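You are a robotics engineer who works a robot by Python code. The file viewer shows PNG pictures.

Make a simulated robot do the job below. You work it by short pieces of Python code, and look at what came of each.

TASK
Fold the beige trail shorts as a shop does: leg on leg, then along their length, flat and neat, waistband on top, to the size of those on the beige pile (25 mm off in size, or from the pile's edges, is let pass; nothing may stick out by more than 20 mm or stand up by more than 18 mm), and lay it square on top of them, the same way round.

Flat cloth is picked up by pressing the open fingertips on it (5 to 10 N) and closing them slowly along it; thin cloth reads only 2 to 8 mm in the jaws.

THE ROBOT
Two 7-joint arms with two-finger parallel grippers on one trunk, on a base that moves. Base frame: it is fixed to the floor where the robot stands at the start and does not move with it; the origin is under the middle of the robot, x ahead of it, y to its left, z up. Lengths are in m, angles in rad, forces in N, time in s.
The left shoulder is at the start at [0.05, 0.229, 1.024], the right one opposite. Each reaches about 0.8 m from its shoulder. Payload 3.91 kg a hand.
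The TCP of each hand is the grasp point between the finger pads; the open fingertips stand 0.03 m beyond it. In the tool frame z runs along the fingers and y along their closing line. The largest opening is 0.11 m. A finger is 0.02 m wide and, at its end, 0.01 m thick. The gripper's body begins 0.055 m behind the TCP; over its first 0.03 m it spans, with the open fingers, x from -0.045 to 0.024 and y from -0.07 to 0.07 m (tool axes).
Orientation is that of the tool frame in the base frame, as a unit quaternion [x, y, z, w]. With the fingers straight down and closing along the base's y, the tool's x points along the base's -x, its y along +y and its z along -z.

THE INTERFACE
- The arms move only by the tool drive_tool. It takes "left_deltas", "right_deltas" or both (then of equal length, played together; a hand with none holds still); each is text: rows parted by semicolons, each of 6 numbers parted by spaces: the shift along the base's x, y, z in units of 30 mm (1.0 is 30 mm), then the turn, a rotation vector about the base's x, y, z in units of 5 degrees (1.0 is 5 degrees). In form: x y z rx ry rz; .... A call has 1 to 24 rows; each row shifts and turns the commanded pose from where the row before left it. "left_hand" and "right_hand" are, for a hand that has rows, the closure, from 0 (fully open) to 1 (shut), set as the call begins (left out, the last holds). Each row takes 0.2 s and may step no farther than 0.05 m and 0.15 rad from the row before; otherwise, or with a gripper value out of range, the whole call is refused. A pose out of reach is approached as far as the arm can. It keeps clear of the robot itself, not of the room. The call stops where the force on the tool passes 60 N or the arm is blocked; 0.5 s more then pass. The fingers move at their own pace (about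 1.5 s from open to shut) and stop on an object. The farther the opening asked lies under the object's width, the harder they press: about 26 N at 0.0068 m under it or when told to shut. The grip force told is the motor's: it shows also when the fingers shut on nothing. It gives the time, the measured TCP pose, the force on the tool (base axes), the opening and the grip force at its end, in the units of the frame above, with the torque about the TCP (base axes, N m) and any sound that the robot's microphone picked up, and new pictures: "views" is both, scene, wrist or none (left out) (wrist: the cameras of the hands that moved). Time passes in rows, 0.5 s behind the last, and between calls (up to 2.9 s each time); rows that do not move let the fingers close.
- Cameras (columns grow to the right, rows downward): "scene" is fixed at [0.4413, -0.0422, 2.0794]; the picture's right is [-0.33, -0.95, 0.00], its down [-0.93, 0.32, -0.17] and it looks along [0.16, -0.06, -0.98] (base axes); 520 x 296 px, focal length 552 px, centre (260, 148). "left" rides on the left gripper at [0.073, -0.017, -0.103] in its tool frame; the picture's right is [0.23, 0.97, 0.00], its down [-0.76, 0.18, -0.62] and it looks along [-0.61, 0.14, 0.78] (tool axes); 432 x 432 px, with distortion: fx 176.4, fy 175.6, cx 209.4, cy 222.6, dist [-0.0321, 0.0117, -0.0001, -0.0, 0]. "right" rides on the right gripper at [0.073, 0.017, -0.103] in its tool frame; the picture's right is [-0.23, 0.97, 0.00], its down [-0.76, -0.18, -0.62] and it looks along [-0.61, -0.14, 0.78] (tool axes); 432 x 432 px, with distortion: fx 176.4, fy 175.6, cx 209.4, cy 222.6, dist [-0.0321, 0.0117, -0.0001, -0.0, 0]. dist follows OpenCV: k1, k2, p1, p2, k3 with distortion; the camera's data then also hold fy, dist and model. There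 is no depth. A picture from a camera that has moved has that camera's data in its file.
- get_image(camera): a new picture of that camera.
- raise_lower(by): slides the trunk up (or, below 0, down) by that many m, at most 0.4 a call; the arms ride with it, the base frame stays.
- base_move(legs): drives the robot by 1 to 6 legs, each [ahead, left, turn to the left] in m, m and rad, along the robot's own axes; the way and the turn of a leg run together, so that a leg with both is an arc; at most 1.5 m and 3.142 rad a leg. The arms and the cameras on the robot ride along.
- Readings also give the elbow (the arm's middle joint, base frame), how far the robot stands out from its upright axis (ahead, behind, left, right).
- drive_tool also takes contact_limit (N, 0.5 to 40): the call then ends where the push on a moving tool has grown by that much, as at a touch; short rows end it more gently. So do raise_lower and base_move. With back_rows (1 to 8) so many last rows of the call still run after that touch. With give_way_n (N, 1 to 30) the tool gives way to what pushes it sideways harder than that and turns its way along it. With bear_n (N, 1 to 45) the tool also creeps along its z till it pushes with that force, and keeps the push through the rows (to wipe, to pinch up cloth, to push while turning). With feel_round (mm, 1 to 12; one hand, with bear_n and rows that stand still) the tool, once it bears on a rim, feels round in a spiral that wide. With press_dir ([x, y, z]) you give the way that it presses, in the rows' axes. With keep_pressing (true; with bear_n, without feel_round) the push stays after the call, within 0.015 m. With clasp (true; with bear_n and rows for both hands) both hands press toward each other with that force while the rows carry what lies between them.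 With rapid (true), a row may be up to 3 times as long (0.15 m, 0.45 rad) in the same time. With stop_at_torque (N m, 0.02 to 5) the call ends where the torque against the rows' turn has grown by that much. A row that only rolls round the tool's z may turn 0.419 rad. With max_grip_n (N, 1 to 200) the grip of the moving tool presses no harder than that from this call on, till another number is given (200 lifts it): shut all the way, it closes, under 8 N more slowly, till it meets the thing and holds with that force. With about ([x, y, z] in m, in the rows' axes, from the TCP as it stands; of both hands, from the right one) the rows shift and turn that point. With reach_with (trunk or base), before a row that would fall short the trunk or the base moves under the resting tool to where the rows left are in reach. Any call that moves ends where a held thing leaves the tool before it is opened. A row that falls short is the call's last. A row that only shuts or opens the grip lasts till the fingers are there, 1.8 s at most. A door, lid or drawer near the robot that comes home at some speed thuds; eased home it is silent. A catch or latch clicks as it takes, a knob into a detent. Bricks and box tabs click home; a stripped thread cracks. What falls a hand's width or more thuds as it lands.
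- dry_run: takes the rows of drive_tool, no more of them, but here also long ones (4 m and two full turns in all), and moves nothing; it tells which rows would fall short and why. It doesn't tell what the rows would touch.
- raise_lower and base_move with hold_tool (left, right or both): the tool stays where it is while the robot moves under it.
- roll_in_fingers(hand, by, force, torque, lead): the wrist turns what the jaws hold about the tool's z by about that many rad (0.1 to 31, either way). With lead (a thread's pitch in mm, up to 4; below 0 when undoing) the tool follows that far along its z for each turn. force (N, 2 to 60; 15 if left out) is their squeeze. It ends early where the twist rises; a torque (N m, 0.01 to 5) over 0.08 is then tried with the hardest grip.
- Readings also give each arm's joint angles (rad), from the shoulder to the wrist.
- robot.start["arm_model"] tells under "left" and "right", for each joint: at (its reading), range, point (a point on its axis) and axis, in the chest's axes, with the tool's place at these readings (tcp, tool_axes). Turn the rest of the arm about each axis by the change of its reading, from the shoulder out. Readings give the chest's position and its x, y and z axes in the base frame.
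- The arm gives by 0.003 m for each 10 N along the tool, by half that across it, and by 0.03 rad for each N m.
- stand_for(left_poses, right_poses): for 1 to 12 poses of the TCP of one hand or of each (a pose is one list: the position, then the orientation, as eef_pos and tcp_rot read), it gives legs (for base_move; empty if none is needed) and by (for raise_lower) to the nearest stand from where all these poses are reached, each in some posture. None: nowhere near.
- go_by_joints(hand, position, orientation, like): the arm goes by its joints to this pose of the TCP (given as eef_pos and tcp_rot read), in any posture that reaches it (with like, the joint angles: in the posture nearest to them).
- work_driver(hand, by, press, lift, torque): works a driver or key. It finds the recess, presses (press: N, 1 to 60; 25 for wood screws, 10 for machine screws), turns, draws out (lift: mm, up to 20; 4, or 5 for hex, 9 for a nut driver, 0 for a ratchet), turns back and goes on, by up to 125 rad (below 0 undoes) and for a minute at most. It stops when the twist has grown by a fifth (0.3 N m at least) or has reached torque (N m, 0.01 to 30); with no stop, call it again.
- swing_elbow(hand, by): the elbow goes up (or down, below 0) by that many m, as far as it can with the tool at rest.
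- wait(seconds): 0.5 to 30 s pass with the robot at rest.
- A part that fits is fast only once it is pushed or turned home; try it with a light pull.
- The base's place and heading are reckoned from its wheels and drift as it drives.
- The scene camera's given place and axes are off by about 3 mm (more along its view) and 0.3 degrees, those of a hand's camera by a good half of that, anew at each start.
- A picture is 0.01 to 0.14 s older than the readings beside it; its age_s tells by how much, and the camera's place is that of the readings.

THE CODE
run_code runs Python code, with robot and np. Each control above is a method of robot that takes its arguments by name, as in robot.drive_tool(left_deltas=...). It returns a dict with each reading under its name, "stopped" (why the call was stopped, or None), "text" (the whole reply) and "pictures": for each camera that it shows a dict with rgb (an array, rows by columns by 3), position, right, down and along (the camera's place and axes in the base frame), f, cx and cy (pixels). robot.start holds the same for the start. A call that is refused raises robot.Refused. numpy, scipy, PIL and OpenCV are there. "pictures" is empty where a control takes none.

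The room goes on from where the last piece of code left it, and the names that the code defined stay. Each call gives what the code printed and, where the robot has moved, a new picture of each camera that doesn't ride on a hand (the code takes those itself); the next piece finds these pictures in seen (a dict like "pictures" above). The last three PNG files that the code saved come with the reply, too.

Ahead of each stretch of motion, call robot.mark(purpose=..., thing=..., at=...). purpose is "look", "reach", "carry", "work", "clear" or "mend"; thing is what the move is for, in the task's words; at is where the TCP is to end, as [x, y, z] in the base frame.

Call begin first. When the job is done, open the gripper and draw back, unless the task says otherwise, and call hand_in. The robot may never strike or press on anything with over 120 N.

Request:
begin()

```text
The code runs in /workdir/runs/start0.
time_s: 0.0
left_eef_pos: [0.4674, 0.1153, 1.1759]
left_tcp_rot: [-0.002, 1.0, -0.003, 0.003]
left_contact_force: [0.0, 0.0, 0.0]
left_torque: [0.0, 0.0, 0.0]
left_grip_width: 0.1102
left_gripper_force: 0.0
left_joint angles: [2.574, 0.192, -2.248, 1.031, -0.564, 1.81, -2.525]
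left_elbow: [0.2259, 0.273, 1.276]
right_eef_pos: [0.328, -0.2527, 1.0689]
right_tcp_rot: [-0.004, 1.0, 0.0, -0.002]
right_contact_force: [0.0, 0.0, 0.0]
right_torque: [0.0, 0.0, 0.0]
right_grip_width: 0.1102
right_gripper_force: 0.1
right_joint angles: [-0.161, 2.32, 0.667, 1.991, -0.73, 1.592, -2.395]
right_elbow: [0.1011, -0.4481, 1.2378]
trunk travel left (down, up): [-0.244, 0.259]
robot x, y, heading: [0.0003, 0.0004, 0.0]
stands out: [0.52, 0.3, 0.35, 0.52]
chest position: [-0.0002, 0.0001, 1.0239]
chest axes: [[1.0, 0.0, 0.0], [0.0, 1.0, 0.0], [0.0, 0.0, 1.0]]
at 0 s; pictures: scene
```

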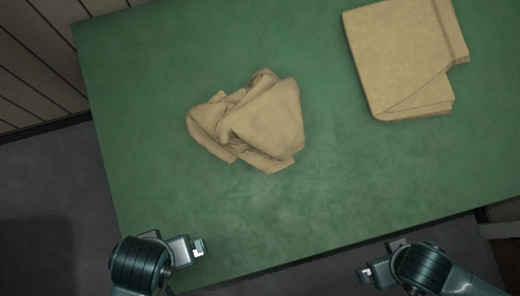

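```python
from PIL import Image
import numpy as np, cv2
print(robot.start.keys())
for k,v in robot.start.items():
    if k not in('pictures','text'): print(k,v)
def save(p,name,s=1):
    im=Image.fromarray(p['rgb'])
    if s!=1: im=im.resize((int(im.width*s),int(im.height*s)),Image.BICUBIC)
    im.save(name)
r=robot.get_image(camera='scene')
print(r.keys())
P0=r['pictures']['scene']
print({k:v for k,v in P0.items() if k!='rgb'})
save(P0,'scene.png',3)
L0=robot.get_image(camera='left')['pictures']['left']; save(L0,'left.png',2)
R0=robot.get_image(camera='right')['pictures']['right']; save(R0,'right.png',2)
print({k:v for k,v in L0.items() if k!='rgb'})
print({k:v for k,v in R0.items() if k!='rgb'})
```

```text
dict_keys(['stopped', 'text', 'time_s', 'left_eef_pos', 'left_tcp_rot', 'left_contact_force', 'left_torque', 'left_grip_width', 'left_gripper_force', 'left_joint angles', 'left_elbow', 'right_eef_pos', 'right_tcp_rot', 'right_contact_force', 'right_torque', 'right_grip_width', 'right_gripper_force', 'right_joint angles', 'right_elbow', 'trunk travel left (down, up)', 'robot x, y, heading', 'stands out', 'chest position', 'chest axes', 'pictures', 'arm_model'])
stopped None
time_s 0.0
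left_eef_pos [0.4674, 0.1153, 1.1759]
left_tcp_rot [-0.002, 1.0, -0.003, 0.003]
left_contact_force [0.0, 0.0, 0.0]
left_torque [0.0, 0.0, 0.0]
left_grip_width 0.1102
left_gripper_force 0.0
left_joint angles [2.574, 0.192, -2.248, 1.031, -0.564, 1.81, -2.525]
left_elbow [0.2259, 0.273, 1.276]
right_eef_pos [0.328, -0.2527, 1.0689]
right_tcp_rot [-0.004, 1.0, 0.0, -0.002]
right_contact_force [0.0, 0.0, 0.0]
right_torque [0.0, 0.0, 0.0]
right_grip_width 0.1102
right_gripper_force 0.1
right_joint angles [-0.161, 2.32, 0.667, 1.991, -0.73, 1.592, -2.395]
right_elbow [0.1011, -0.4481, 1.2378]
trunk travel left (down, up) [-0.244, 0.259]
robot x, y, heading [0.0003, 0.0004, 0.0]
stands out [0.52, 0.3, 0.35, 0.52]
chest position [-0.0002, 0.0001, 1.0239]
chest axes [[1.0, 0.0, 0.0], [0.0, 1.0, 0.0], [0.0, 0.0, 1.0]]
arm_model {'left': {'at': [2.57436, 0.19216, -2.24816, 1.03132, -0.56339, 1.80921, -2.52497], 'range': [[-1.15192, 2.96706], [-0.40143, 2.56563], [-2.56563, 2.56563], [0.03491, 2.51327], [-2.86234, 2.86234], [-2.00713, 2.00713], [-3.00197, 3.00197]], 'point': [[0.05, 0.1646, 0.0], [0.05, 0.229, 0.0], [0.0991, 0.2468, 0.077], [0.2257, 0.2729, 0.2524], [0.3046, 0.2305, 0.2922], [0.4664, 0.1166, 0.342], [0.4667, 0.1163, 0.287]], 'axis': [[0.0, -1.0, 0.0], [-0.8434, 0.0, 0.5373], [-0.5274, -0.191, -0.8278], [0.5929, 0.6152, -0.5197], [-0.793, 0.5581, -0.2441], [0.576, 0.8175, -0.0021], [-0.0055, 0.0064, 1.0]], 'slides': [False, False, False, False, False, False, False], 'tcp': [0.4674, 0.1154, 0.152], 'tool_axes': [[-1.0, -0.003, -0.0054], [-0.0029, 1.0, -0.0064], [0.0055, -0.0064, -1.0]]}, 'right': {'at': [-0.16127, 2.31884, 0.66619, 1.99194, -0.72955, 1.59209, -2.39529], 'range': [[-1.15192, 2.96706], [-0.40143, 2.56563], [-2.56563, 2.56563], [0.03491, 2.51327], [-2.86234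, 2.86234], [-2.00713, 2.00713], [-3.00197, 3.00197]], 'point': [[0.05, -0.1646, 0.0], [0.05, -0.229, 0.0], [0.0602, -0.2972, 0.0624], [0.1008, -0.4478, 0.2145], [0.1799, -0.3922, 0.2312], [0.3288, -0.2528, 0.2349], [0.3286, -0.2528, 0.1799]], 'axis': [[0.0, -1.0, 0.0], [-0.987, 0.0, 0.1607], [0.1093, -0.7331, 0.6713], [-0.5174, 0.5347, 0.6681], [0.7299, 0.6833, 0.0184], [-0.6835, 0.73, 0.0023], [-0.0037, -0.0003, -1.0]], 'slides': [False, False, False, False, False, False, False], 'tcp': [0.3281, -0.2528, 0.0449], 'tool_axes': [[-1.0, -0.0062, 0.0037], [-0.0062, 1.0, -0.0003], [-0.0037, -0.0003, -1.0]]}}
dict_keys(['stopped', 'text', 'taken', 'pictures'])
{'position': array([ 0.4413, -0.0422,  2.0794]), 'right': array([-0.3261, -0.9453,  0.    ]), 'down': array([-0.9311,  0.3212, -0.1727]), 'along': array([ 0.1632, -0.0563, -0.985 ]), 'f': 552.3, 'cx': 260.0, 'cy': 148.0, 'age_s': 0.014}
{'position': array([0.3951, 0.098 , 1.2784]), 'right': array([-0.2293,  0.9733, -0.0095]), 'down': array([0.757 , 0.1844, 0.6269]), 'along': array([ 0.6118,  0.1365, -0.7791]), 'f': 176.4, 'cx': 209.4, 'cy': 222.6, 'fy': 175.6, 'dist': array([-0.0321,  0.0117, -0.0001, -0.    ,  0.    ]), 'model': 'radial', 'age_s': 0.03}
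{'position': array([ 0.2553, -0.236 ,  1.1722]), 'right': array([ 0.2221,  0.975 , -0.0025]), 'down': array([ 0.7641, -0.1724,  0.6217]), 'along': array([ 0.6057, -0.14  , -0.7832]), 'f': 176.4, 'cx': 209.4, 'cy': 222.6, 'fy': 175.6, 'dist': array([-0.0321,  0.0117, -0.0001, -0.    ,  0.    ]), 'model': 'radial', 'age_s': 0.028}
at 0 s; pictures: scene.png, left.png, right.png
```

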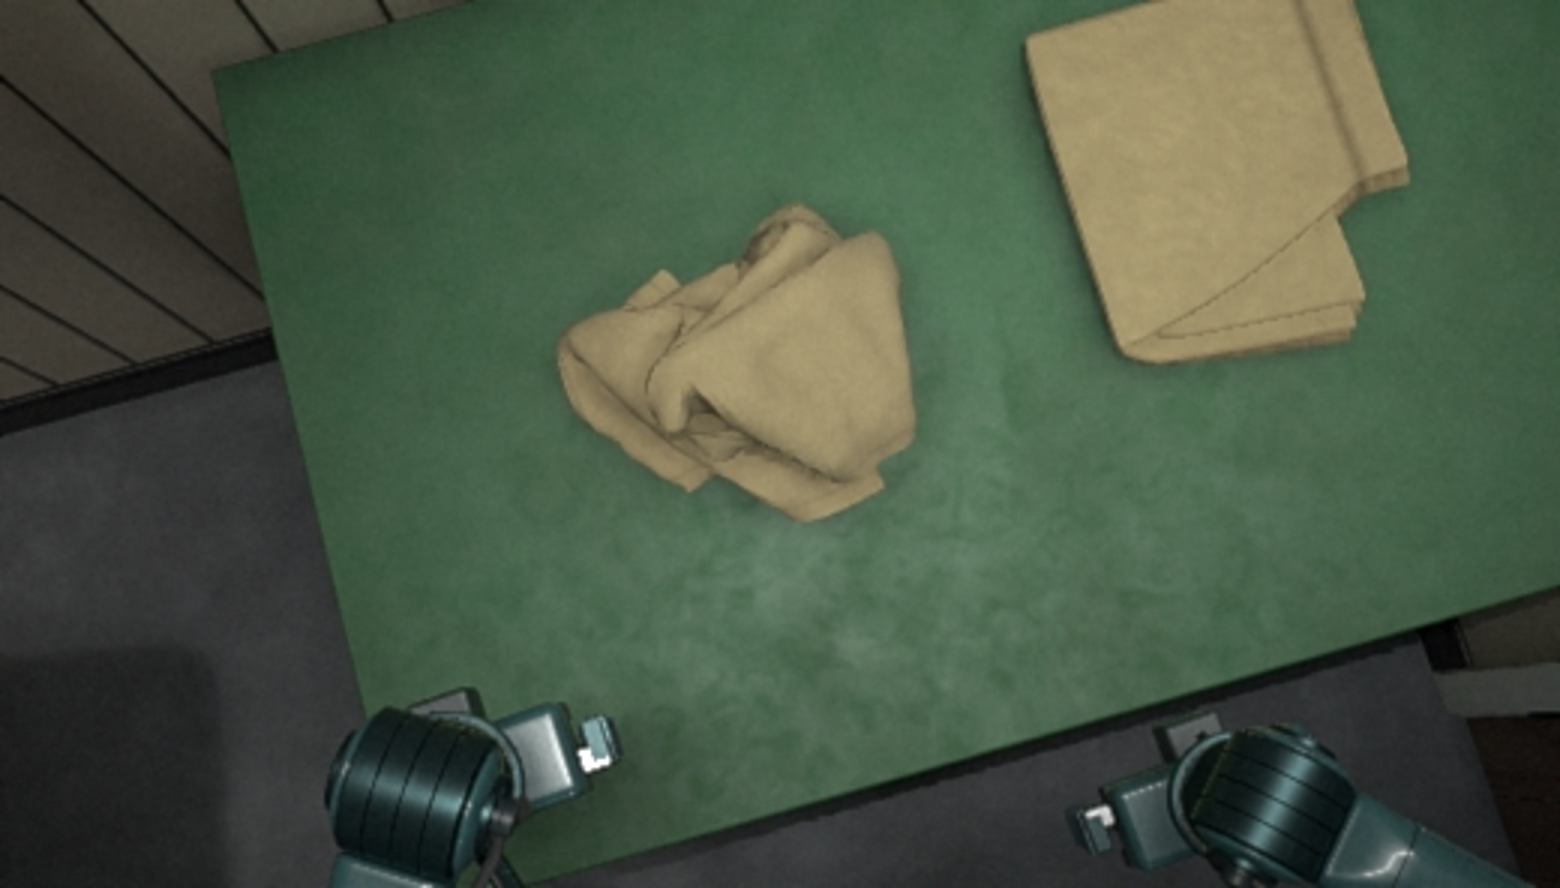

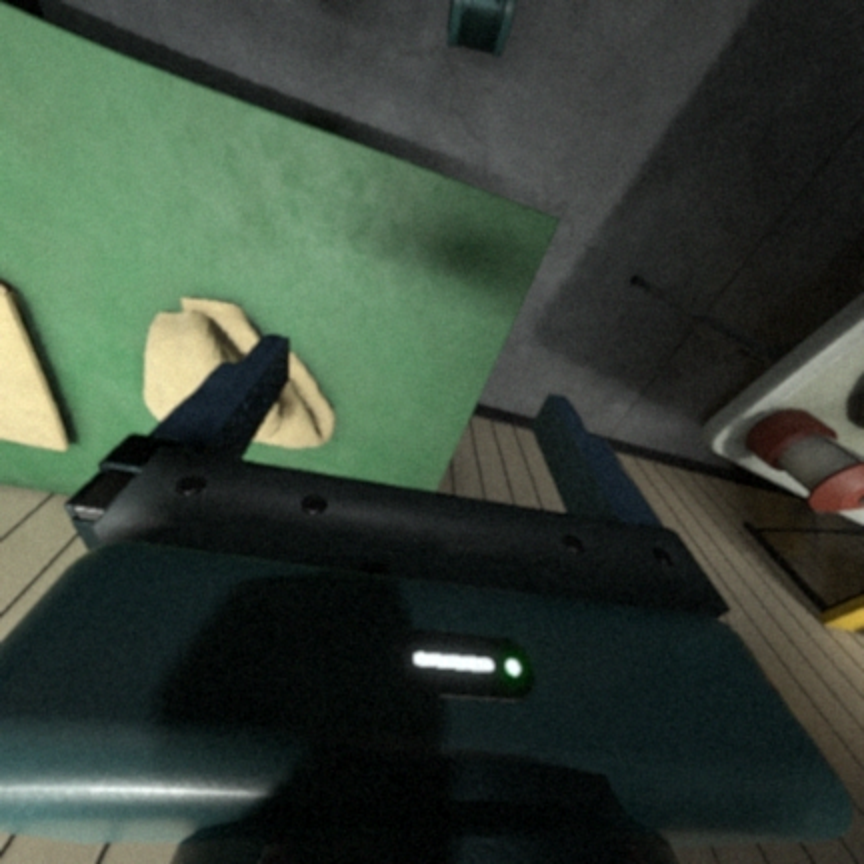

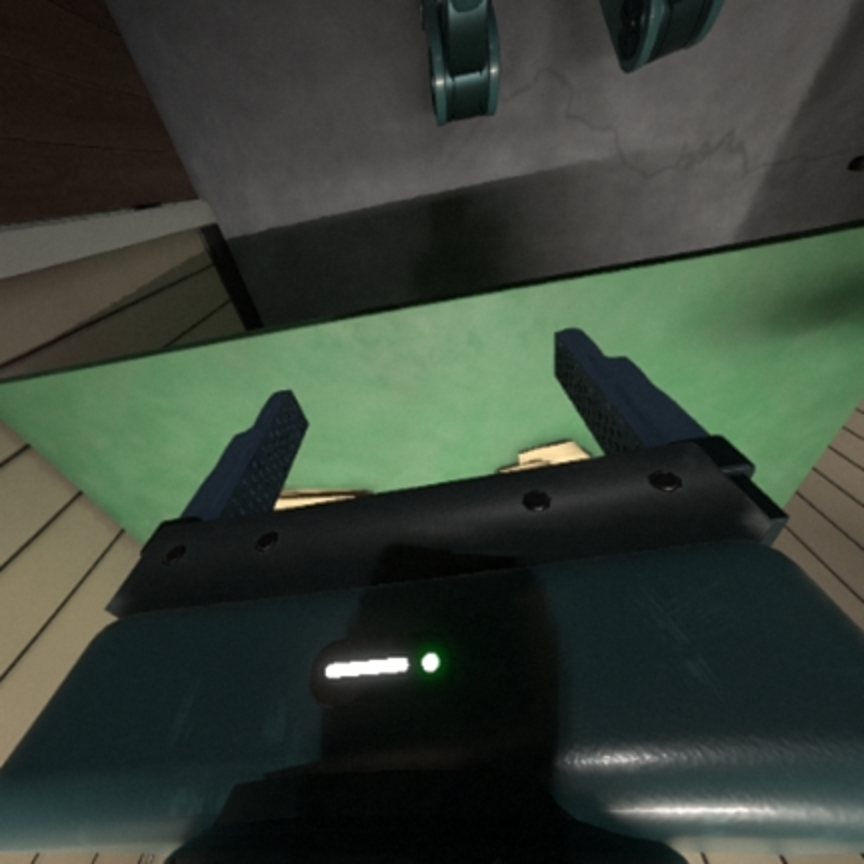

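```python
def ray(p,u,v):
    u=np.atleast_1d(np.array(u,float)); v=np.atleast_1d(np.array(v,float))
    if 'dist' in p:
        K=np.array([[p['f'],0,p['cx']],[0,p['fy'],p['cy']],[0,0,1]])
        xy=cv2.undistortPoints(np.stack([u,v],1).reshape(-1,1,2),K,np.array(p['dist'],float)).reshape(-1,2)
    else:
        xy=np.stack([(u-p['cx'])/p['f'],(v-p['cy'])/p['f']],1)
    d=xy[:,:1]*np.array(p['right'])+xy[:,1:]*np.array(p['down'])+np.array(p['along'])
    return d/np.linalg.norm(d,axis=1,keepdims=True)
def onz(p,u,v,z):
    d=ray(p,u,v); o=np.array(p['position'])
    out=o+d*((z-o[2])/d[:,2:3])
    return out[0] if len(out)==1 else out
def proj(p,X):
    X=np.atleast_2d(np.array(X,float))-np.array(p['position'])
    x=X@np.array(p['right']); y=X@np.array(p['down']); z=X@np.array(p['along'])
    z=np.where(z<1e-3,1e-3,z)
    a=x/z;b=y/z
    if 'dist' in p:
        k1,k2,p1,p2,k3=p['dist']; r2=np.minimum(a*a+b*b,6); s=1+k1*r2+k2*r2*r2
        a,b=a*s+2*p1*a*b+p2*(r2+2*a*a), b*s+p1*(r2+2*b*b)+2*p2*a*b
    return np.stack([p['f']*a+p['cx'],p.get('fy',p['f'])*b+p['cy']],1)
def tri(obs):
    A=np.zeros((3,3));b=np.zeros(3)
    for p,u,v in obs:
        d=ray(p,u,v)[0];M=np.eye(3)-np.outer(d,d);A+=M;b+=M@np.array(p['position'])
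    X=np.linalg.solve(A,b)
    res=[np.linalg.norm(np.cross(X-np.array(p['position']),ray(p,u,v)[0])) for p,u,v in obs]
    return X.round(4),np.round(res,4)
c=lambda u,v,s:((u+.5)/s-.5,(v+.5)/s-.5)
print(tri([(P0,*c(1028,38,3)),(L0,*c(67,448,2))]))
print(tri([(P0,*c(884,486,3)),(L0,*c(182,298,2)),(R0,*c(519,454,2))]))
print(tri([(P0,*c(808,520,3)),(L0,*c(236,304,2)),(R0,*c(571,439,2))]))
print(tri([(P0,*c(1125,350,3)),(L0,*c(8,290,2))]))
def crop(p,name,x0,y0,x1,y1,s,gain=None):
    a=p['rgb'][y0:y1,x0:x1]
    if gain is not None:
        lo,hi=gain; a=np.clip((a.astype(float)-lo)/(hi-lo)*255,0,255).astype(np.uint8)
    Image.fromarray(a).resize(((x1-x0)*s,(y1-y0)*s),Image.BICUBIC).save(name)
def avg(cam,n=8):
    ps=[robot.get_image(camera=cam)['pictures'][cam] for i in range(n)]
    q=dict(ps[-1]); q['rgb']=np.mean([p['rgb'].astype(float) for p in ps],0).round().astype(np.uint8); return q
P0=avg('scene')
crop(P0,'a.png',170,50,320,190,7,(30,200))
crop(P0,'b.png',330,0,490,135,7,(30,200))
L0=avg('left');crop(L0,'c.png',0,120,190,260,6)
```

```text
(array([ 0.8989, -0.4092,  0.8248]), array([0.0008, 0.0008]))
(array([ 0.5949, -0.1772,  0.8005]), array([0.0037, 0.0049, 0.0081]))
(array([ 0.5875, -0.1093,  0.7983]), array([0.0073, 0.0048, 0.0112]))
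(array([ 0.6357, -0.3945,  0.8105]), array([0.0007, 0.0007]))
at 0 s; pictures: a.png, b.png, c.png
```

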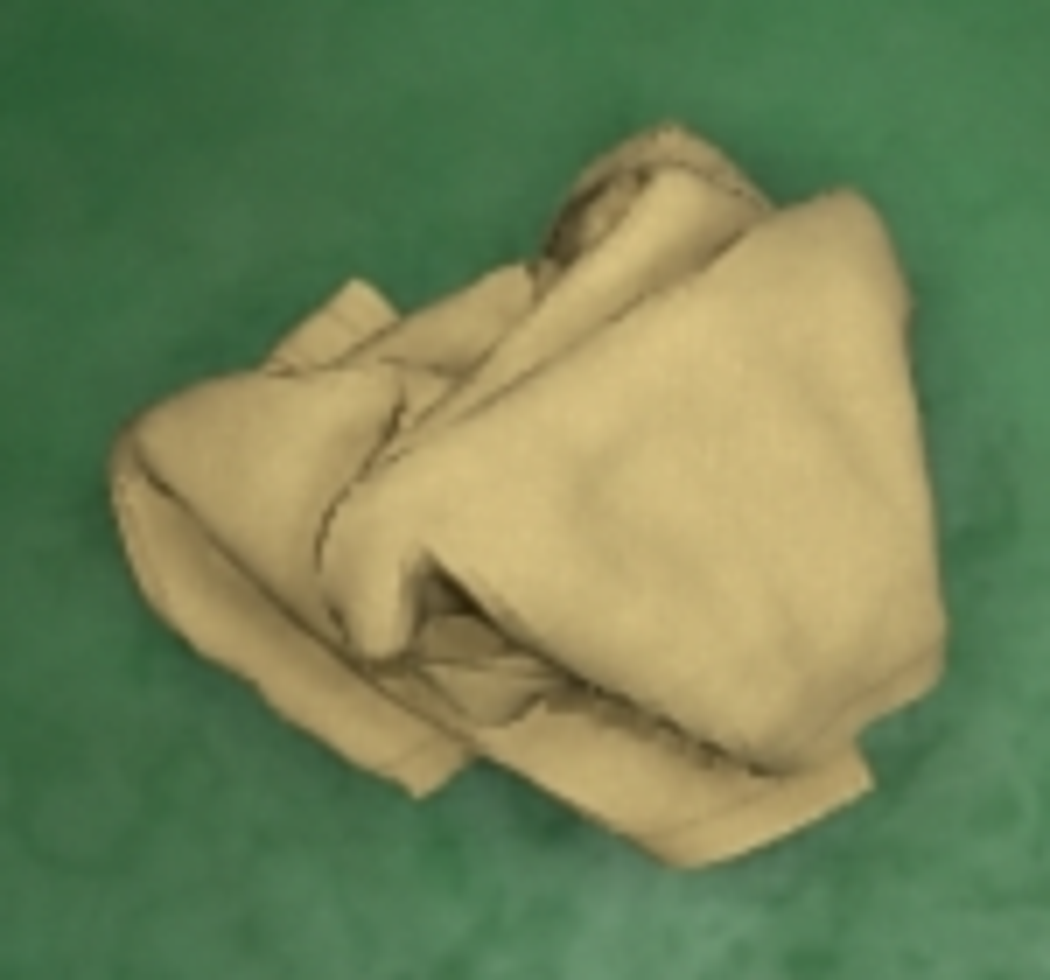

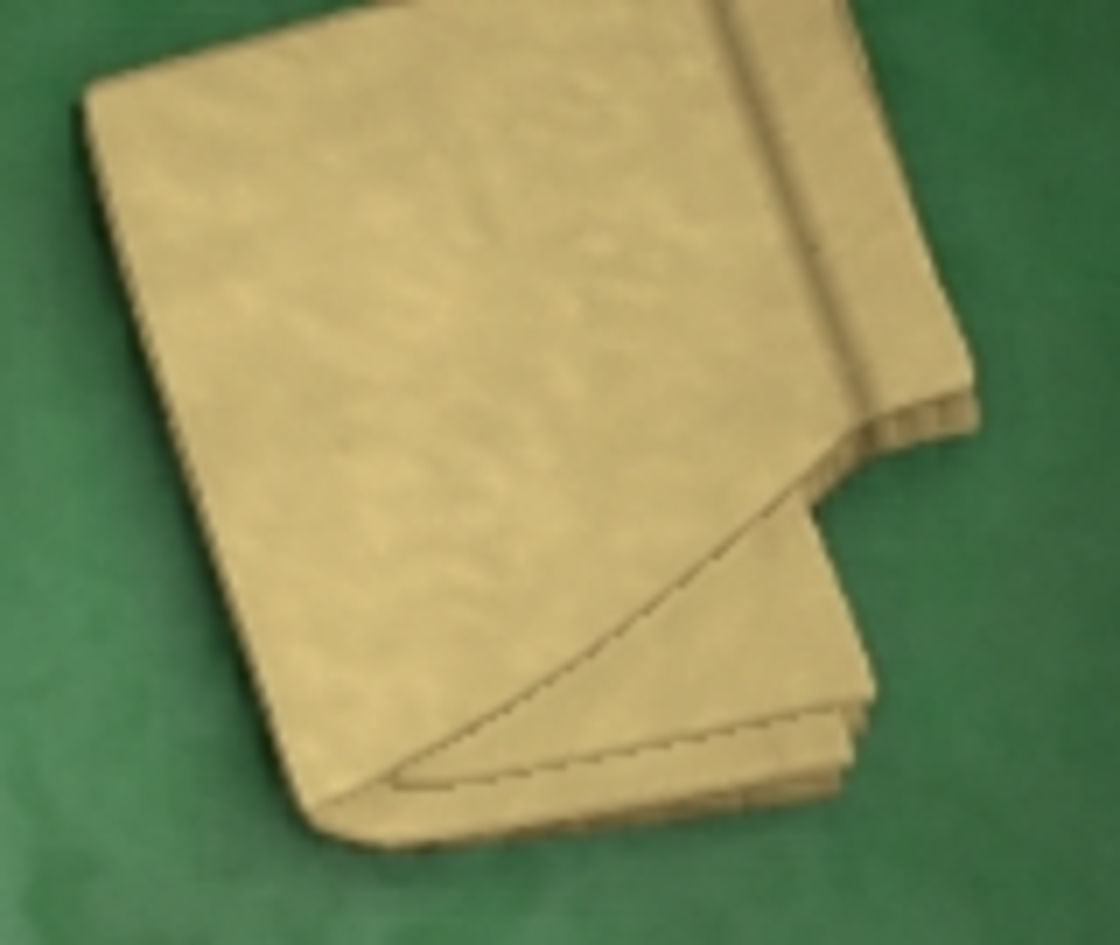

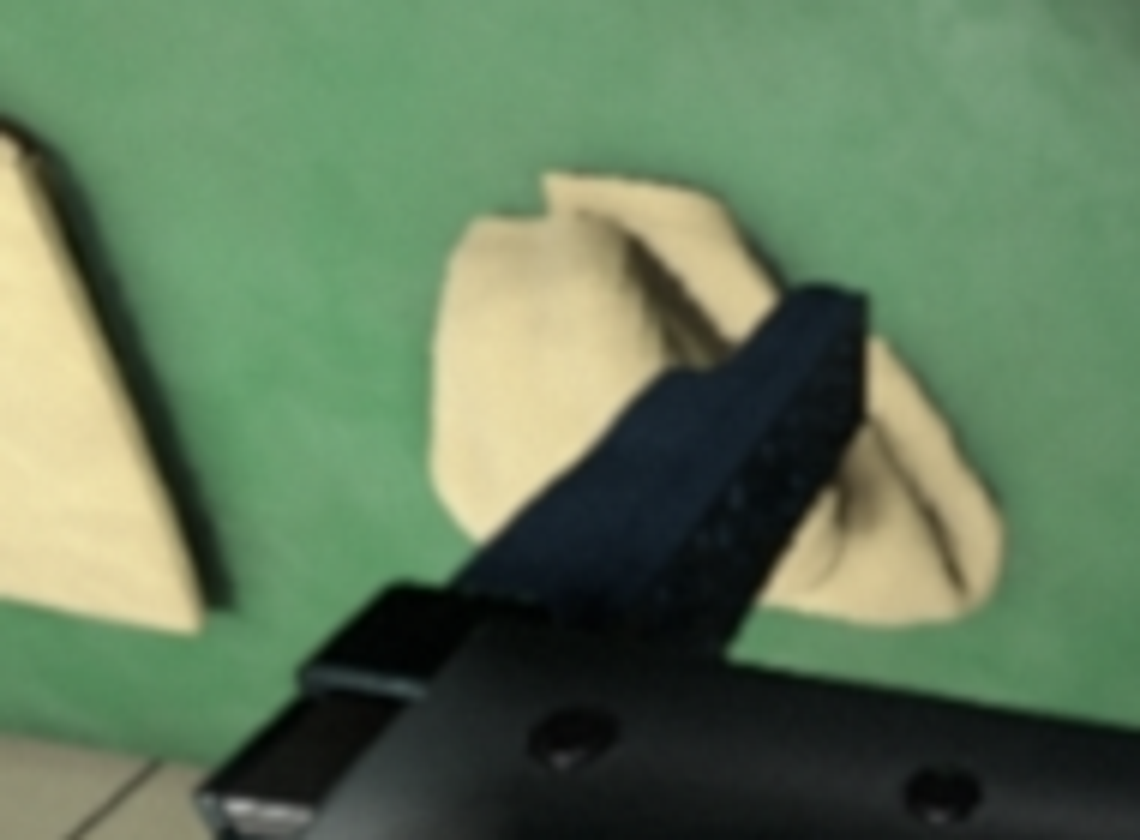

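```python
def ortho(p,z,x0,x1,y0,y1,res=0.001,name=None,grid=0.05,gain=None,pts=None,lines=None):
    H=int(round((x1-x0)/res));W=int(round((y1-y0)/res))
    xs=x1-(np.arange(H)+.5)*res; ys=y1-(np.arange(W)+.5)*res
    X,Y=np.meshgrid(xs,ys,indexing='ij')
    uv=proj(p,np.stack([X.ravel(),Y.ravel(),np.full(X.size,z)],1)).astype(np.float32)
    im=cv2.remap(p['rgb'],uv[:,0].reshape(H,W),uv[:,1].reshape(H,W),cv2.INTER_CUBIC)
    if gain is not None:
        lo,hi=gain; im=np.clip((im.astype(float)-lo)/(hi-lo)*255,0,255).astype(np.uint8)
    raw=im.copy()
    px=lambda x,y:(int(round((y1-y)/res-.5)),int(round((x1-x)/res-.5)))
    if grid:
        for x in np.arange(np.ceil(x0/grid-1e-6)*grid,x1+1e-6,grid):
            cv2.putText(im,'%.2f'%x,(2,px(x,0)[1]+4),0,0.42,(255,255,255),1)
            for y in np.arange(np.ceil(y0/grid-1e-6)*grid,y1+1e-6,grid):
                cv2.drawMarker(im,px(x,y),(0,0,255),cv2.MARKER_CROSS,5,1)
        for y in np.arange(np.ceil(y0/grid-1e-6)*grid,y1+1e-6,grid):
            cv2.putText(im,'%.2f'%y,(px(0,y)[0]-18,12),0,0.38,(255,255,255),1)
    if pts is not None:
        for q in pts: cv2.circle(im,px(q[0],q[1]),4,(255,0,0),1)
    if lines is not None:
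        for l in lines: cv2.polylines(im,[np.array([px(q[0],q[1]) for q in l])],False,(255,0,255),1)
    if name: Image.fromarray(im).save(name)
    return raw
ortho(P0,0.79,0.2,1.2,-0.9,0.4,name='a.png')
ortho(L0,0.79,0.2,1.2,-0.9,0.4,name='b.png')
R0=avg('right');ortho(R0,0.79,0.2,1.2,-0.9,0.4,name='c.png')
```

```text
at 0 s; pictures: a.png, b.png, c.png
```

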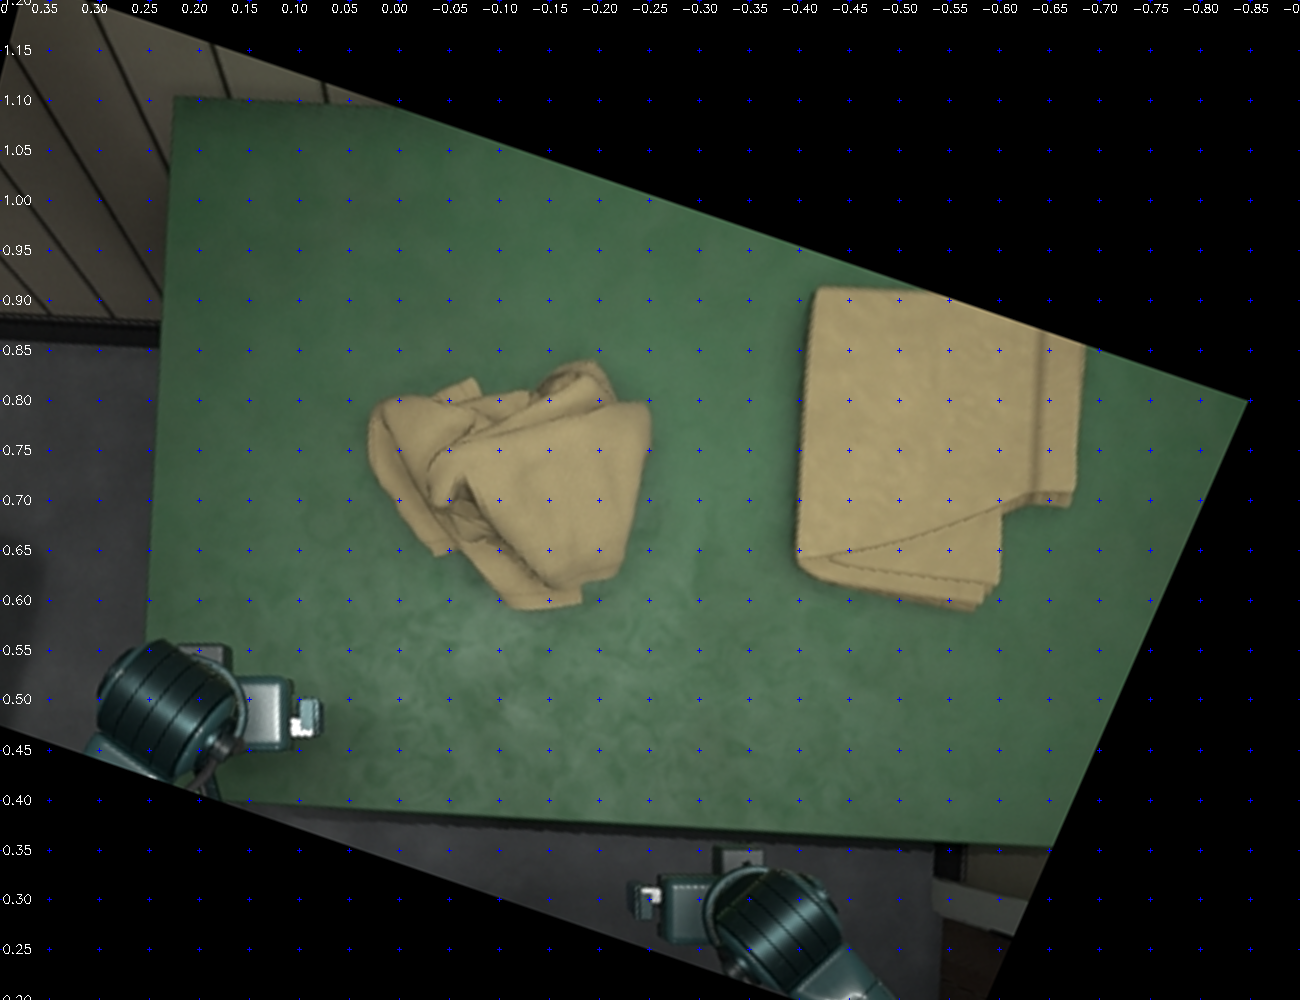

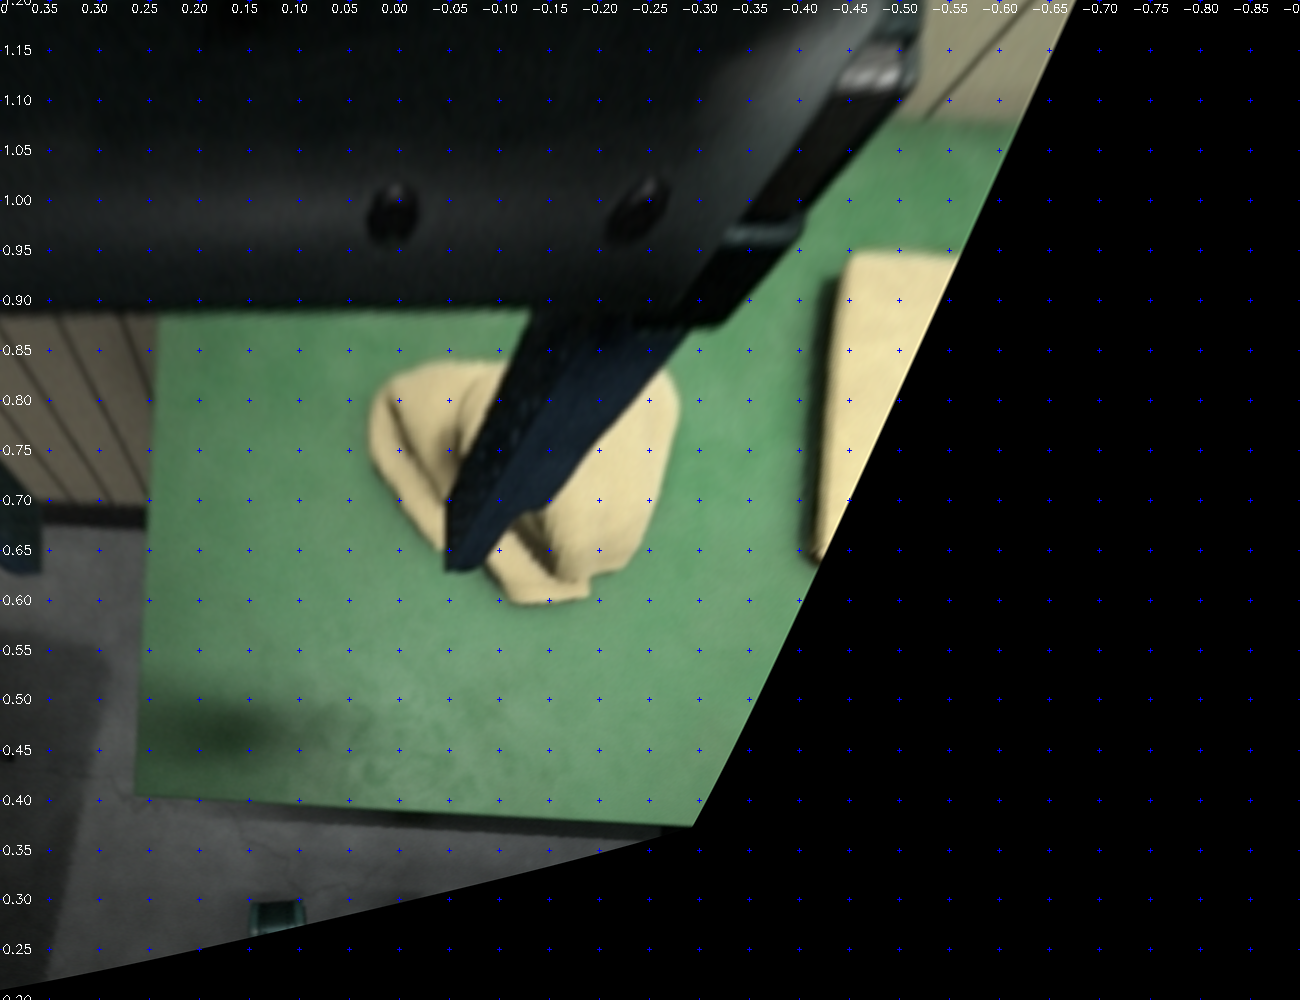

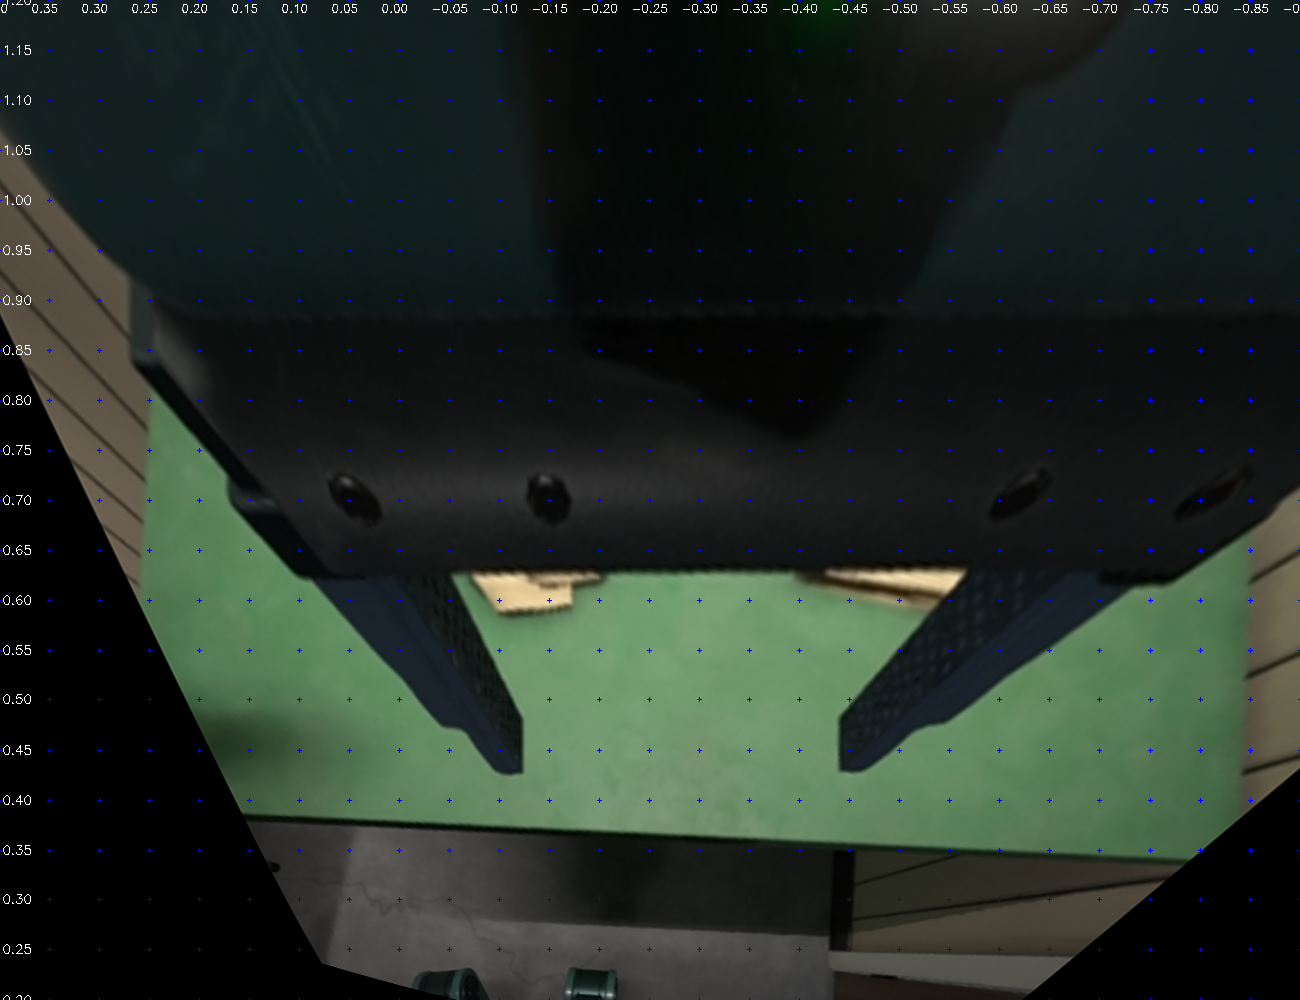

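```python
from scipy.spatial.transform import Rotation as Rot, Slerp
import time
RD=Rot.from_quat([0,1,0,0])
def ori(yaw=0,tilt=0,tdir=None):
    """fingers down, turned by yaw (deg) about z, then leaned by tilt so that they point toward heading tdir (default yaw)"""
    if tdir is None: tdir=yaw
    a=np.radians(tdir); ax=np.array([np.sin(a),-np.cos(a),0])
    return Rot.from_rotvec(ax*np.radians(tilt))*Rot.from_euler('z',yaw,degrees=True)*RD
print(ori(0,30).apply([0,0,1]))
S=dict(robot.start)
def pose(p,R): return list(map(float,p))+list(map(float,R.as_quat()))
for x in (0.7,0.8,0.9,0.95,1.0):
    for t in (0,30):
        r=robot.stand_for(left_poses=[pose([x,0.1,0.825],ori(0,t))],right_poses=[pose([x,-0.27,0.825],ori(0,t))])
        print(x,t,r['text'])
print(tri([(L0,*c(482,50,2)),(R0,*c(655,62,2))]))
print(onz(P0,*c(1440,650,3),0),onz(P0,*c(270,360,3),0),onz(P0,*c(0,432,3),0), onz(R0,*c(255,325,2),0),onz(R0,*c(220,232,2),0))
print(onz(L0,*c(712,445,2),0.8),onz(L0,*c(712,445,2),0.4))
```

```text
[ 0.5        0.        -0.8660254]
0.7 0 legs: [[0.225, 0.0, 0.0]]
by: 0.0
0.7 30 legs: [[0.075, -0.075, 0.0]]
by: 0.0
0.8 0 legs: [[0.225, -0.075, 0.0]]
by: 0.0
0.8 30 legs: [[0.225, 0.0, 0.0]]
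by: 0.0
0.9 0 legs: None
by: None
0.9 30 legs: [[0.225, -0.075, 0.0]]
by: 0.0
0.95 0 legs: None
by: None
0.95 30 legs: None
by: None
1.0 0 legs: None
by: None
1.0 30 legs: None
by: None
(array([0.2056, 0.1614, 0.3505]), array([0.0033, 0.0033]))
[ 0.27248716 -0.85327159  0.        ] [1.10494566 0.42380753 0.        ] [1.12668547 0.77539752 0.        ] [ 0.53276777 -0.86880352  0.        ] [ 0.26057265 -0.83243104  0.        ]
[0.64803558 0.67907613 0.8       ] [0.85952018 1.16492574 0.4       ]
at 0 s; pictures: scene
```

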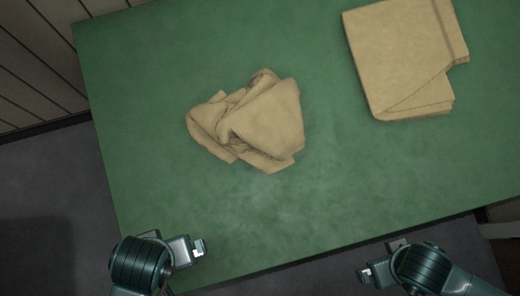

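```python
print(robot.stand_for(left_poses=[pose([0.3,1.2,0.825],ori(0,0))])['text'])
print(robot.stand_for(left_poses=[pose([-0.5,0.2,0.825],ori(0,0))])['text'])
for yaw in (-90,-45):
  for t in (0,20,35):
    r=robot.stand_for(left_poses=[pose([0.87,-0.42,0.86],ori(yaw,t,-30)),pose([0.87,-0.66,1.1],ori(yaw,t+15,-30))],right_poses=[pose([0.66,-0.41,0.86],ori(yaw,t,-30)),pose([0.66,-0.66,1.1],ori(yaw,t+15,-30))])
    print(yaw,t,r['text'])
for y in (-0.6,-0.4,-0.2,0,0.2):
    print(y,robot.stand_for(left_poses=[pose([0.85,y,0.825],ori(0,0))])['text'],robot.stand_for(right_poses=[pose([0.85,y,0.825],ori(0,0))])['text'])
```

```text
legs: [[0.075, 0.525, 0.0]]
by: 0.0
legs: [[-0.075, 0.0, 0.0]]
by: 0.0
-90 0 legs: None
by: None
-90 20 legs: None
by: None
-90 35 legs: None
by: None
-45 0 legs: None
by: None
-45 20 legs: None
by: None
-45 35 legs: None
by: None
-0.6 legs: [[0.15, -0.45, 0.0], [0.0, 0.0, -1.571]]
by: 0.0 legs: [[0.15, -0.45, 0.0], [0.0, 0.0, 1.047]]
by: 0.0
-0.4 legs: [[0.15, -0.375, 0.0], [0.0, 0.0, -1.047]]
by: 0.0 legs: [[0.15, -0.225, 0.0], [0.0, 0.0, 1.047]]
by: 0.0
-0.2 legs: [[0.15, -0.15, 0.0], [0.0, 0.0, -1.047]]
by: 0.0 legs: [[0.15, -0.075, 0.0], [0.0, 0.0, 1.047]]
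by: 0.0
0 legs: [[0.15, 0.0, 0.0], [0.0, 0.0, -1.047]]
by: 0.0 legs: [[0.15, 0.0, 0.0], [0.0, 0.0, 1.047]]
by: 0.0
0.2 legs: [[0.15, 0.075, 0.0], [0.0, 0.0, -1.047]]
by: 0.0 legs: [[0.375, 0.45, 0.0]]
by: 0.0
at 0 s; pictures: scene
```

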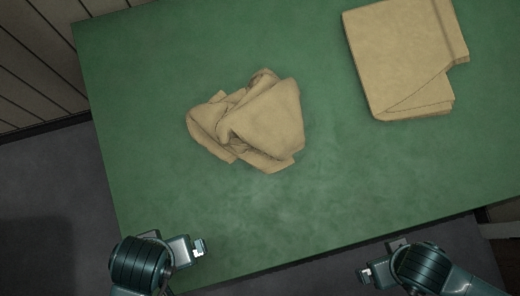

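```python
from scipy.optimize import least_squares
AM=robot.start['arm_model']
def rodr(a,t):
    K=np.array([[0,-a[2],a[1]],[a[2],0,-a[0]],[-a[1],a[0],0]]); return np.eye(3)+np.sin(t)*K+(1-np.cos(t))*K@K
MD={h:dict(at=np.array(m['at']),pt=np.array(m['point']),ax=np.array(m['axis'])/np.linalg.norm(m['axis'],axis=1,keepdims=True),tcp=np.array(m['tcp']),R=Rot.from_matrix(np.array(m['tool_axes']).T).as_matrix(),rg=np.array(m['range'])) for h,m in AM.items()}
def fk(h,q):
    m=MD[h];R=np.eye(3);t=np.zeros(3);pts=[];axs=[]
    for i in range(7):
        pts.append(R@m['pt'][i]+t);axs.append(R@m['ax'][i])
        Ri=rodr(m['ax'][i],q[i]-m['at'][i]); t=t+R@(m['pt'][i]-Ri@m['pt'][i]); R=R@Ri
    return R@m['tcp']+t,R@m['R'],np.array(pts),np.array(axs)
def ik(h,p,R,base=(0,0,0),zc=1.024,q0=None,marg=0.05,it=120):
    Rb=rodr([0,0,1],base[2]); o=np.array([base[0],base[1],zc])
    pl=Rb.T@(np.array(p)-o); Rl=Rb.T@R.as_matrix()
    m=MD[h]; q=np.array(m['at'] if q0 is None else q0,float)
    for k in range(it):
        P,Q,pts,axs=fk(h,q)
        e=np.r_[pl-P,0.2*cv2.Rodrigues(Rl@Q.T)[0].ravel()]
        if np.linalg.norm(e)<3e-4: break
        J=np.vstack([np.cross(axs,P-pts).T,0.2*axs.T])
        for _ in range(3):
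            dq=J.T@np.linalg.solve(J@J.T+4e-4*np.eye(6),e)
            bad=((q<=m['rg'][:,0]+marg)&(dq<0))|((q>=m['rg'][:,1]-marg)&(dq>0))
            if not bad.any(): break
            J[:,bad]=0
        dq*=min(1,0.3/np.abs(dq).max()) if np.abs(dq).max()>0 else 0
        q=np.clip(q+dq,m['rg'][:,0]+marg,m['rg'][:,1]-marg)
    return q,np.linalg.norm(e),Rb@pts[3]+o
for h in MD:
    P,Q,pts,axs=fk(h,MD[h]['at']); print(np.linalg.norm(pts[3]-pts[1]),np.linalg.norm(pts[5]-pts[3]),np.linalg.norm(P-pts[5]))
    q=MD[h]['at'].copy();q[3]=0.1;P,Q,pts,axs=fk(h,q);print(np.linalg.norm(pts[5]-pts[1]))
def mintilt(h,p,base,zc):
    Rb=rodr([0,0,1],base[2]); sh=Rb@np.array([0.05,0.229 if h=='left' else -0.229,0])+[base[0],base[1],zc]
    d=np.array(p)-sh; td=np.degrees(np.arctan2(d[1],d[0]))
    for t in range(0,91,2):
        w=np.array(p)-0.19*ori(0,t,td).apply([0,0,1])
        if np.linalg.norm(w-sh)<0.598: return t
    return None
for base in [(0.22,-0.45,0),(0.2,-0.42,-0.35),(0.19,-0.45,-0.52),(0.17,-0.42,-0.7),(0.17,-0.35,-0.7),(0.15,-0.45,-0.8)]:
    print(base,[mintilt('left',p,base,1.05) for p in ([0.87,-0.42,0.86],[0.87,-0.55,0.98],[0.87,-0.67,1.1],[0.87,-0.62,0.87])],[mintilt('right',p,base,1.05) for p in ([0.66,-0.41,0.86],[0.66,-0.67,1.1],[0.66,-0.6,0.87])])
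```

```text
0.31065006035730947 0.30065651498013474 0.1900064209441355
0.6112325047396134
0.31058707313730877 0.30070776511423836 0.1900012894693086
0.6112207905986327
(0.22, -0.45, 0) [12, 30, 64, 42] [0, 0, 0]
(0.2, -0.42, -0.35) [0, 16, 46, 24] [0, 0, 0]
(0.19, -0.45, -0.52) [0, 2, 32, 10] [2, 0, 0]
(0.17, -0.42, -0.7) [0, 0, 30, 8] [12, 16, 2]
(0.17, -0.35, -0.7) [0, 10, 42, 20] [6, 18, 2]
(0.15, -0.45, -0.8) [0, 0, 22, 2] [28, 28, 14]
at 0 s; pictures: none, as the robot has not moved
```

```python
def upd(r,show=True):
    global S
    for k,v in r.items():
        if k not in('pictures','text'): S[k]=v
    if show:
        print('t',S['time_s'],'stop',r['stopped'],'base',S['robot x, y, heading'],'chest z',S['chest position'][2])
        for h in('left','right'):
            print(' ',h,S[h+'_eef_pos'],S[h+'_tcp_rot'],'F',S[h+'_contact_force'],'w',S[h+'_grip_width'],'g',S[h+'_gripper_force'],'elb',S[h+'_elbow'],'q',S[h+'_joint angles'])
    return r
robot.mark(purpose='reach',thing='beige trail shorts',at=[0.647,0.035,1.176])
r=upd(robot.base_move(legs=[[0.18,-0.08,0.0]]))
print(r['text'])
L1=avg('left');R1=avg('right')
save(L1,'a.png',2);save(R1,'b.png',2)
```

```text
t 1.9 stop None base [0.1849, -0.0804, -0.001] chest z 1.0238
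  left [0.651, 0.0334, 1.1759] [-0.001, 1.0, -0.003, 0.003] F [0.0, 0.2, -0.1] w 0.1102 g 0.1 elb [0.4088, 0.191, 1.2759] q [2.574, 0.192, -2.248, 1.031, -0.564, 1.81, -2.525]
  right [0.511, -0.3346, 1.0687] [-0.002, 1.0, 0.0, -0.002] F [-0.1, -0.1, 0.1] w 0.1102 g 0.1 elb [0.2831, -0.529, 1.238] q [-0.161, 2.32, 0.667, 1.991, -0.73, 1.592, -2.395]
time_s: 1.9
left_eef_pos: [0.651, 0.0334, 1.1759]
left_tcp_rot: [-0.001, 1.0, -0.003, 0.003]
left_contact_force: [0.0, 0.2, -0.1]
left_torque: [-0.03, -0.01, 0.0]
left_grip_width: 0.1102
left_gripper_force: 0.1
left_joint angles: [2.574, 0.192, -2.248, 1.031, -0.564, 1.81, -2.525]
left_elbow: [0.4088, 0.191, 1.2759]
right_eef_pos: [0.511, -0.3346, 1.0687]
right_tcp_rot: [-0.002, 1.0, 0.0, -0.002]
right_contact_force: [-0.1, -0.1, 0.1]
right_torque: [0.01, -0.02, 0.01]
right_grip_width: 0.1102
right_gripper_force: 0.1
right_joint angles: [-0.161, 2.32, 0.667, 1.991, -0.73, 1.592, -2.395]
right_elbow: [0.2831, -0.529, 1.238]
trunk travel left (down, up): [-0.244, 0.259]
robot x, y, heading: [0.1849, -0.0804, -0.001]
stands out: [0.52, 0.3, 0.35, 0.52]
chest position: [0.1834, -0.0813, 1.0238]
chest axes: [[1.0, -0.0013, -0.0002], [0.0013, 1.0, 0.0001], [0.0002, -0.0001, 1.0]]
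at 2 s; pictures: scene, a.png, b.png
```

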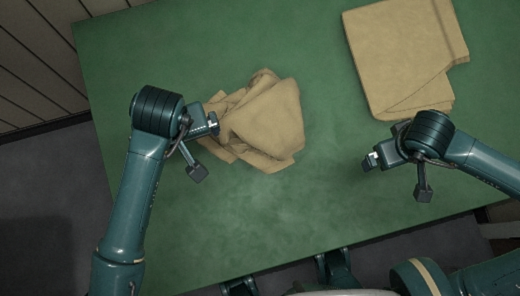

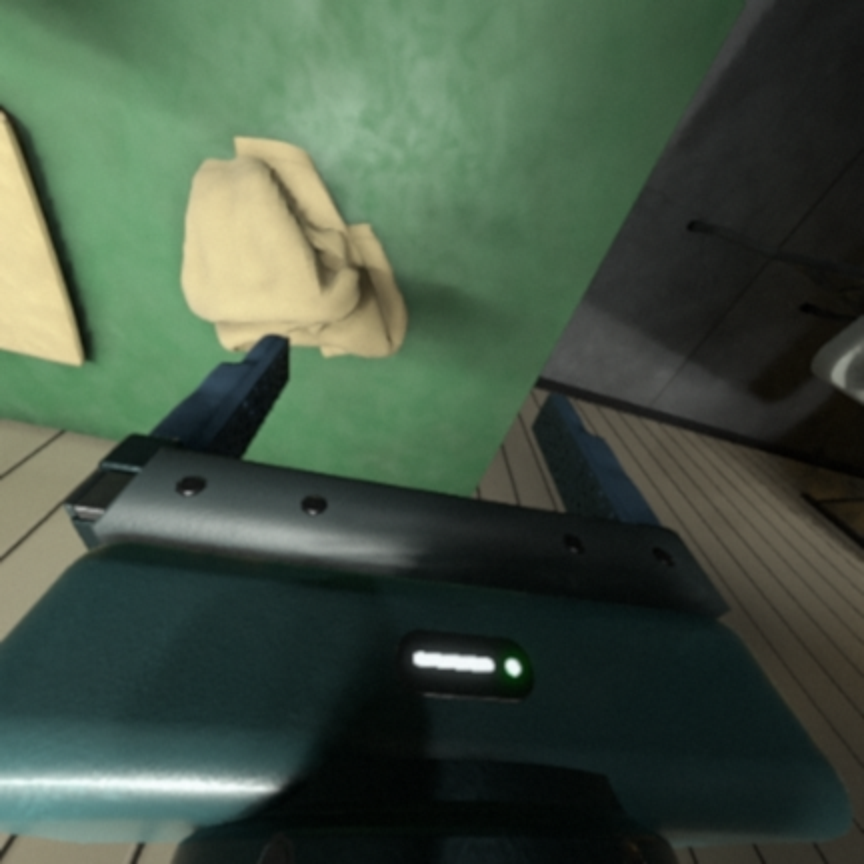

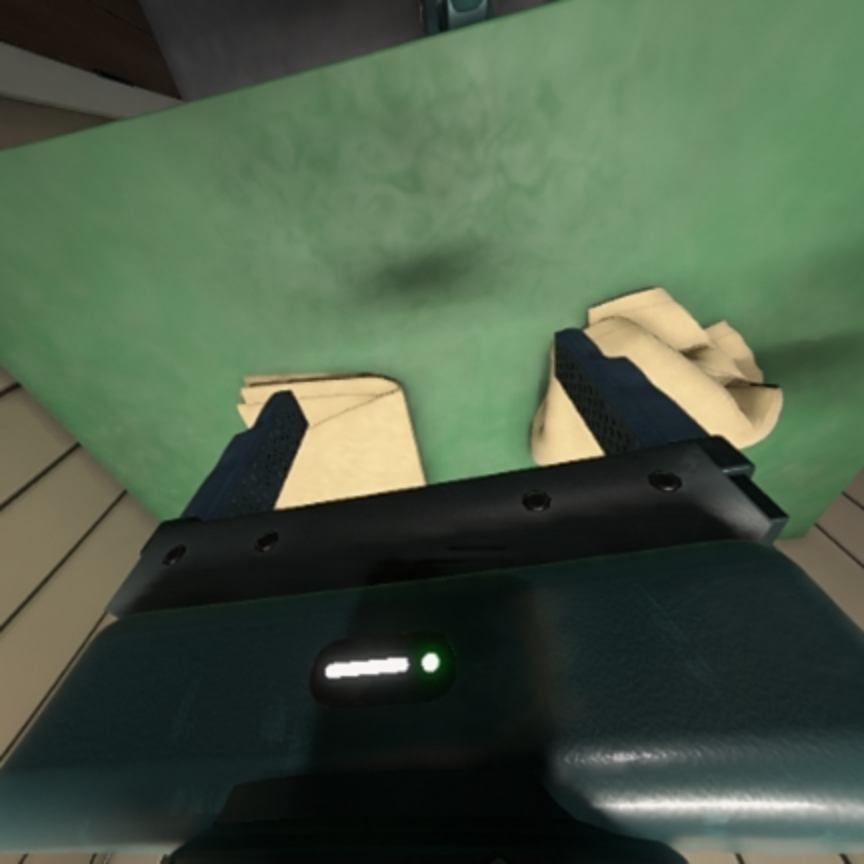

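```python
L1=avg('left',16);R1=avg('right',16)
def enh(p,name,x0,y0,x1,y1,s,k=2.5,sig=6):
    g=p['rgb'].astype(np.float32)
    a=cv2.resize(g[y0:y1,x0:x1],None,fx=s,fy=s,interpolation=cv2.INTER_CUBIC)
    b=cv2.GaussianBlur(a,(0,0),sig*s/3)
    o=0.75*b+k*(a-b)
    Image.fromarray(np.clip(o,0,255).astype(np.uint8)).save(name)
enh(L1,'a.png',80,55,215,190,7,k=3)
enh(R1,'b.png',255,130,405,245,7,k=3)
enh(P0,'c.png',170,50,320,190,7,k=3)
print(tri([(P0,*c(884,486,3)),(L0,*c(182,298,2)),(L1,*c(235,137,2)),(R1,*c(588,310,2))]))
print(tri([(P0,*c(690,491,3)),(L1,*c(369,224,2)),(R1,*c(726,321,2))]))
print(tri([(P0,*c(664,269,3)),(L1,*c(326,358,2))]))
print(tri([(P0,*c(1028,38,3)),(L0,*c(67,448,2)),(L1,*c(82,364,2))]))
```

```text
(array([ 0.5943, -0.1775,  0.8053]), array([0.003 , 0.0029, 0.0031, 0.0078]))
(array([ 0.6388, -0.0328,  0.8026]), array([0.0045, 0.0047, 0.0082]))
(array([ 0.8171, -0.0705,  0.8122]), array([0.0034, 0.0034]))
(array([ 0.9004, -0.4092,  0.8238]), array([0.0019, 0.0005, 0.0021]))
at 2 s; pictures: a.png, b.png, c.png
```

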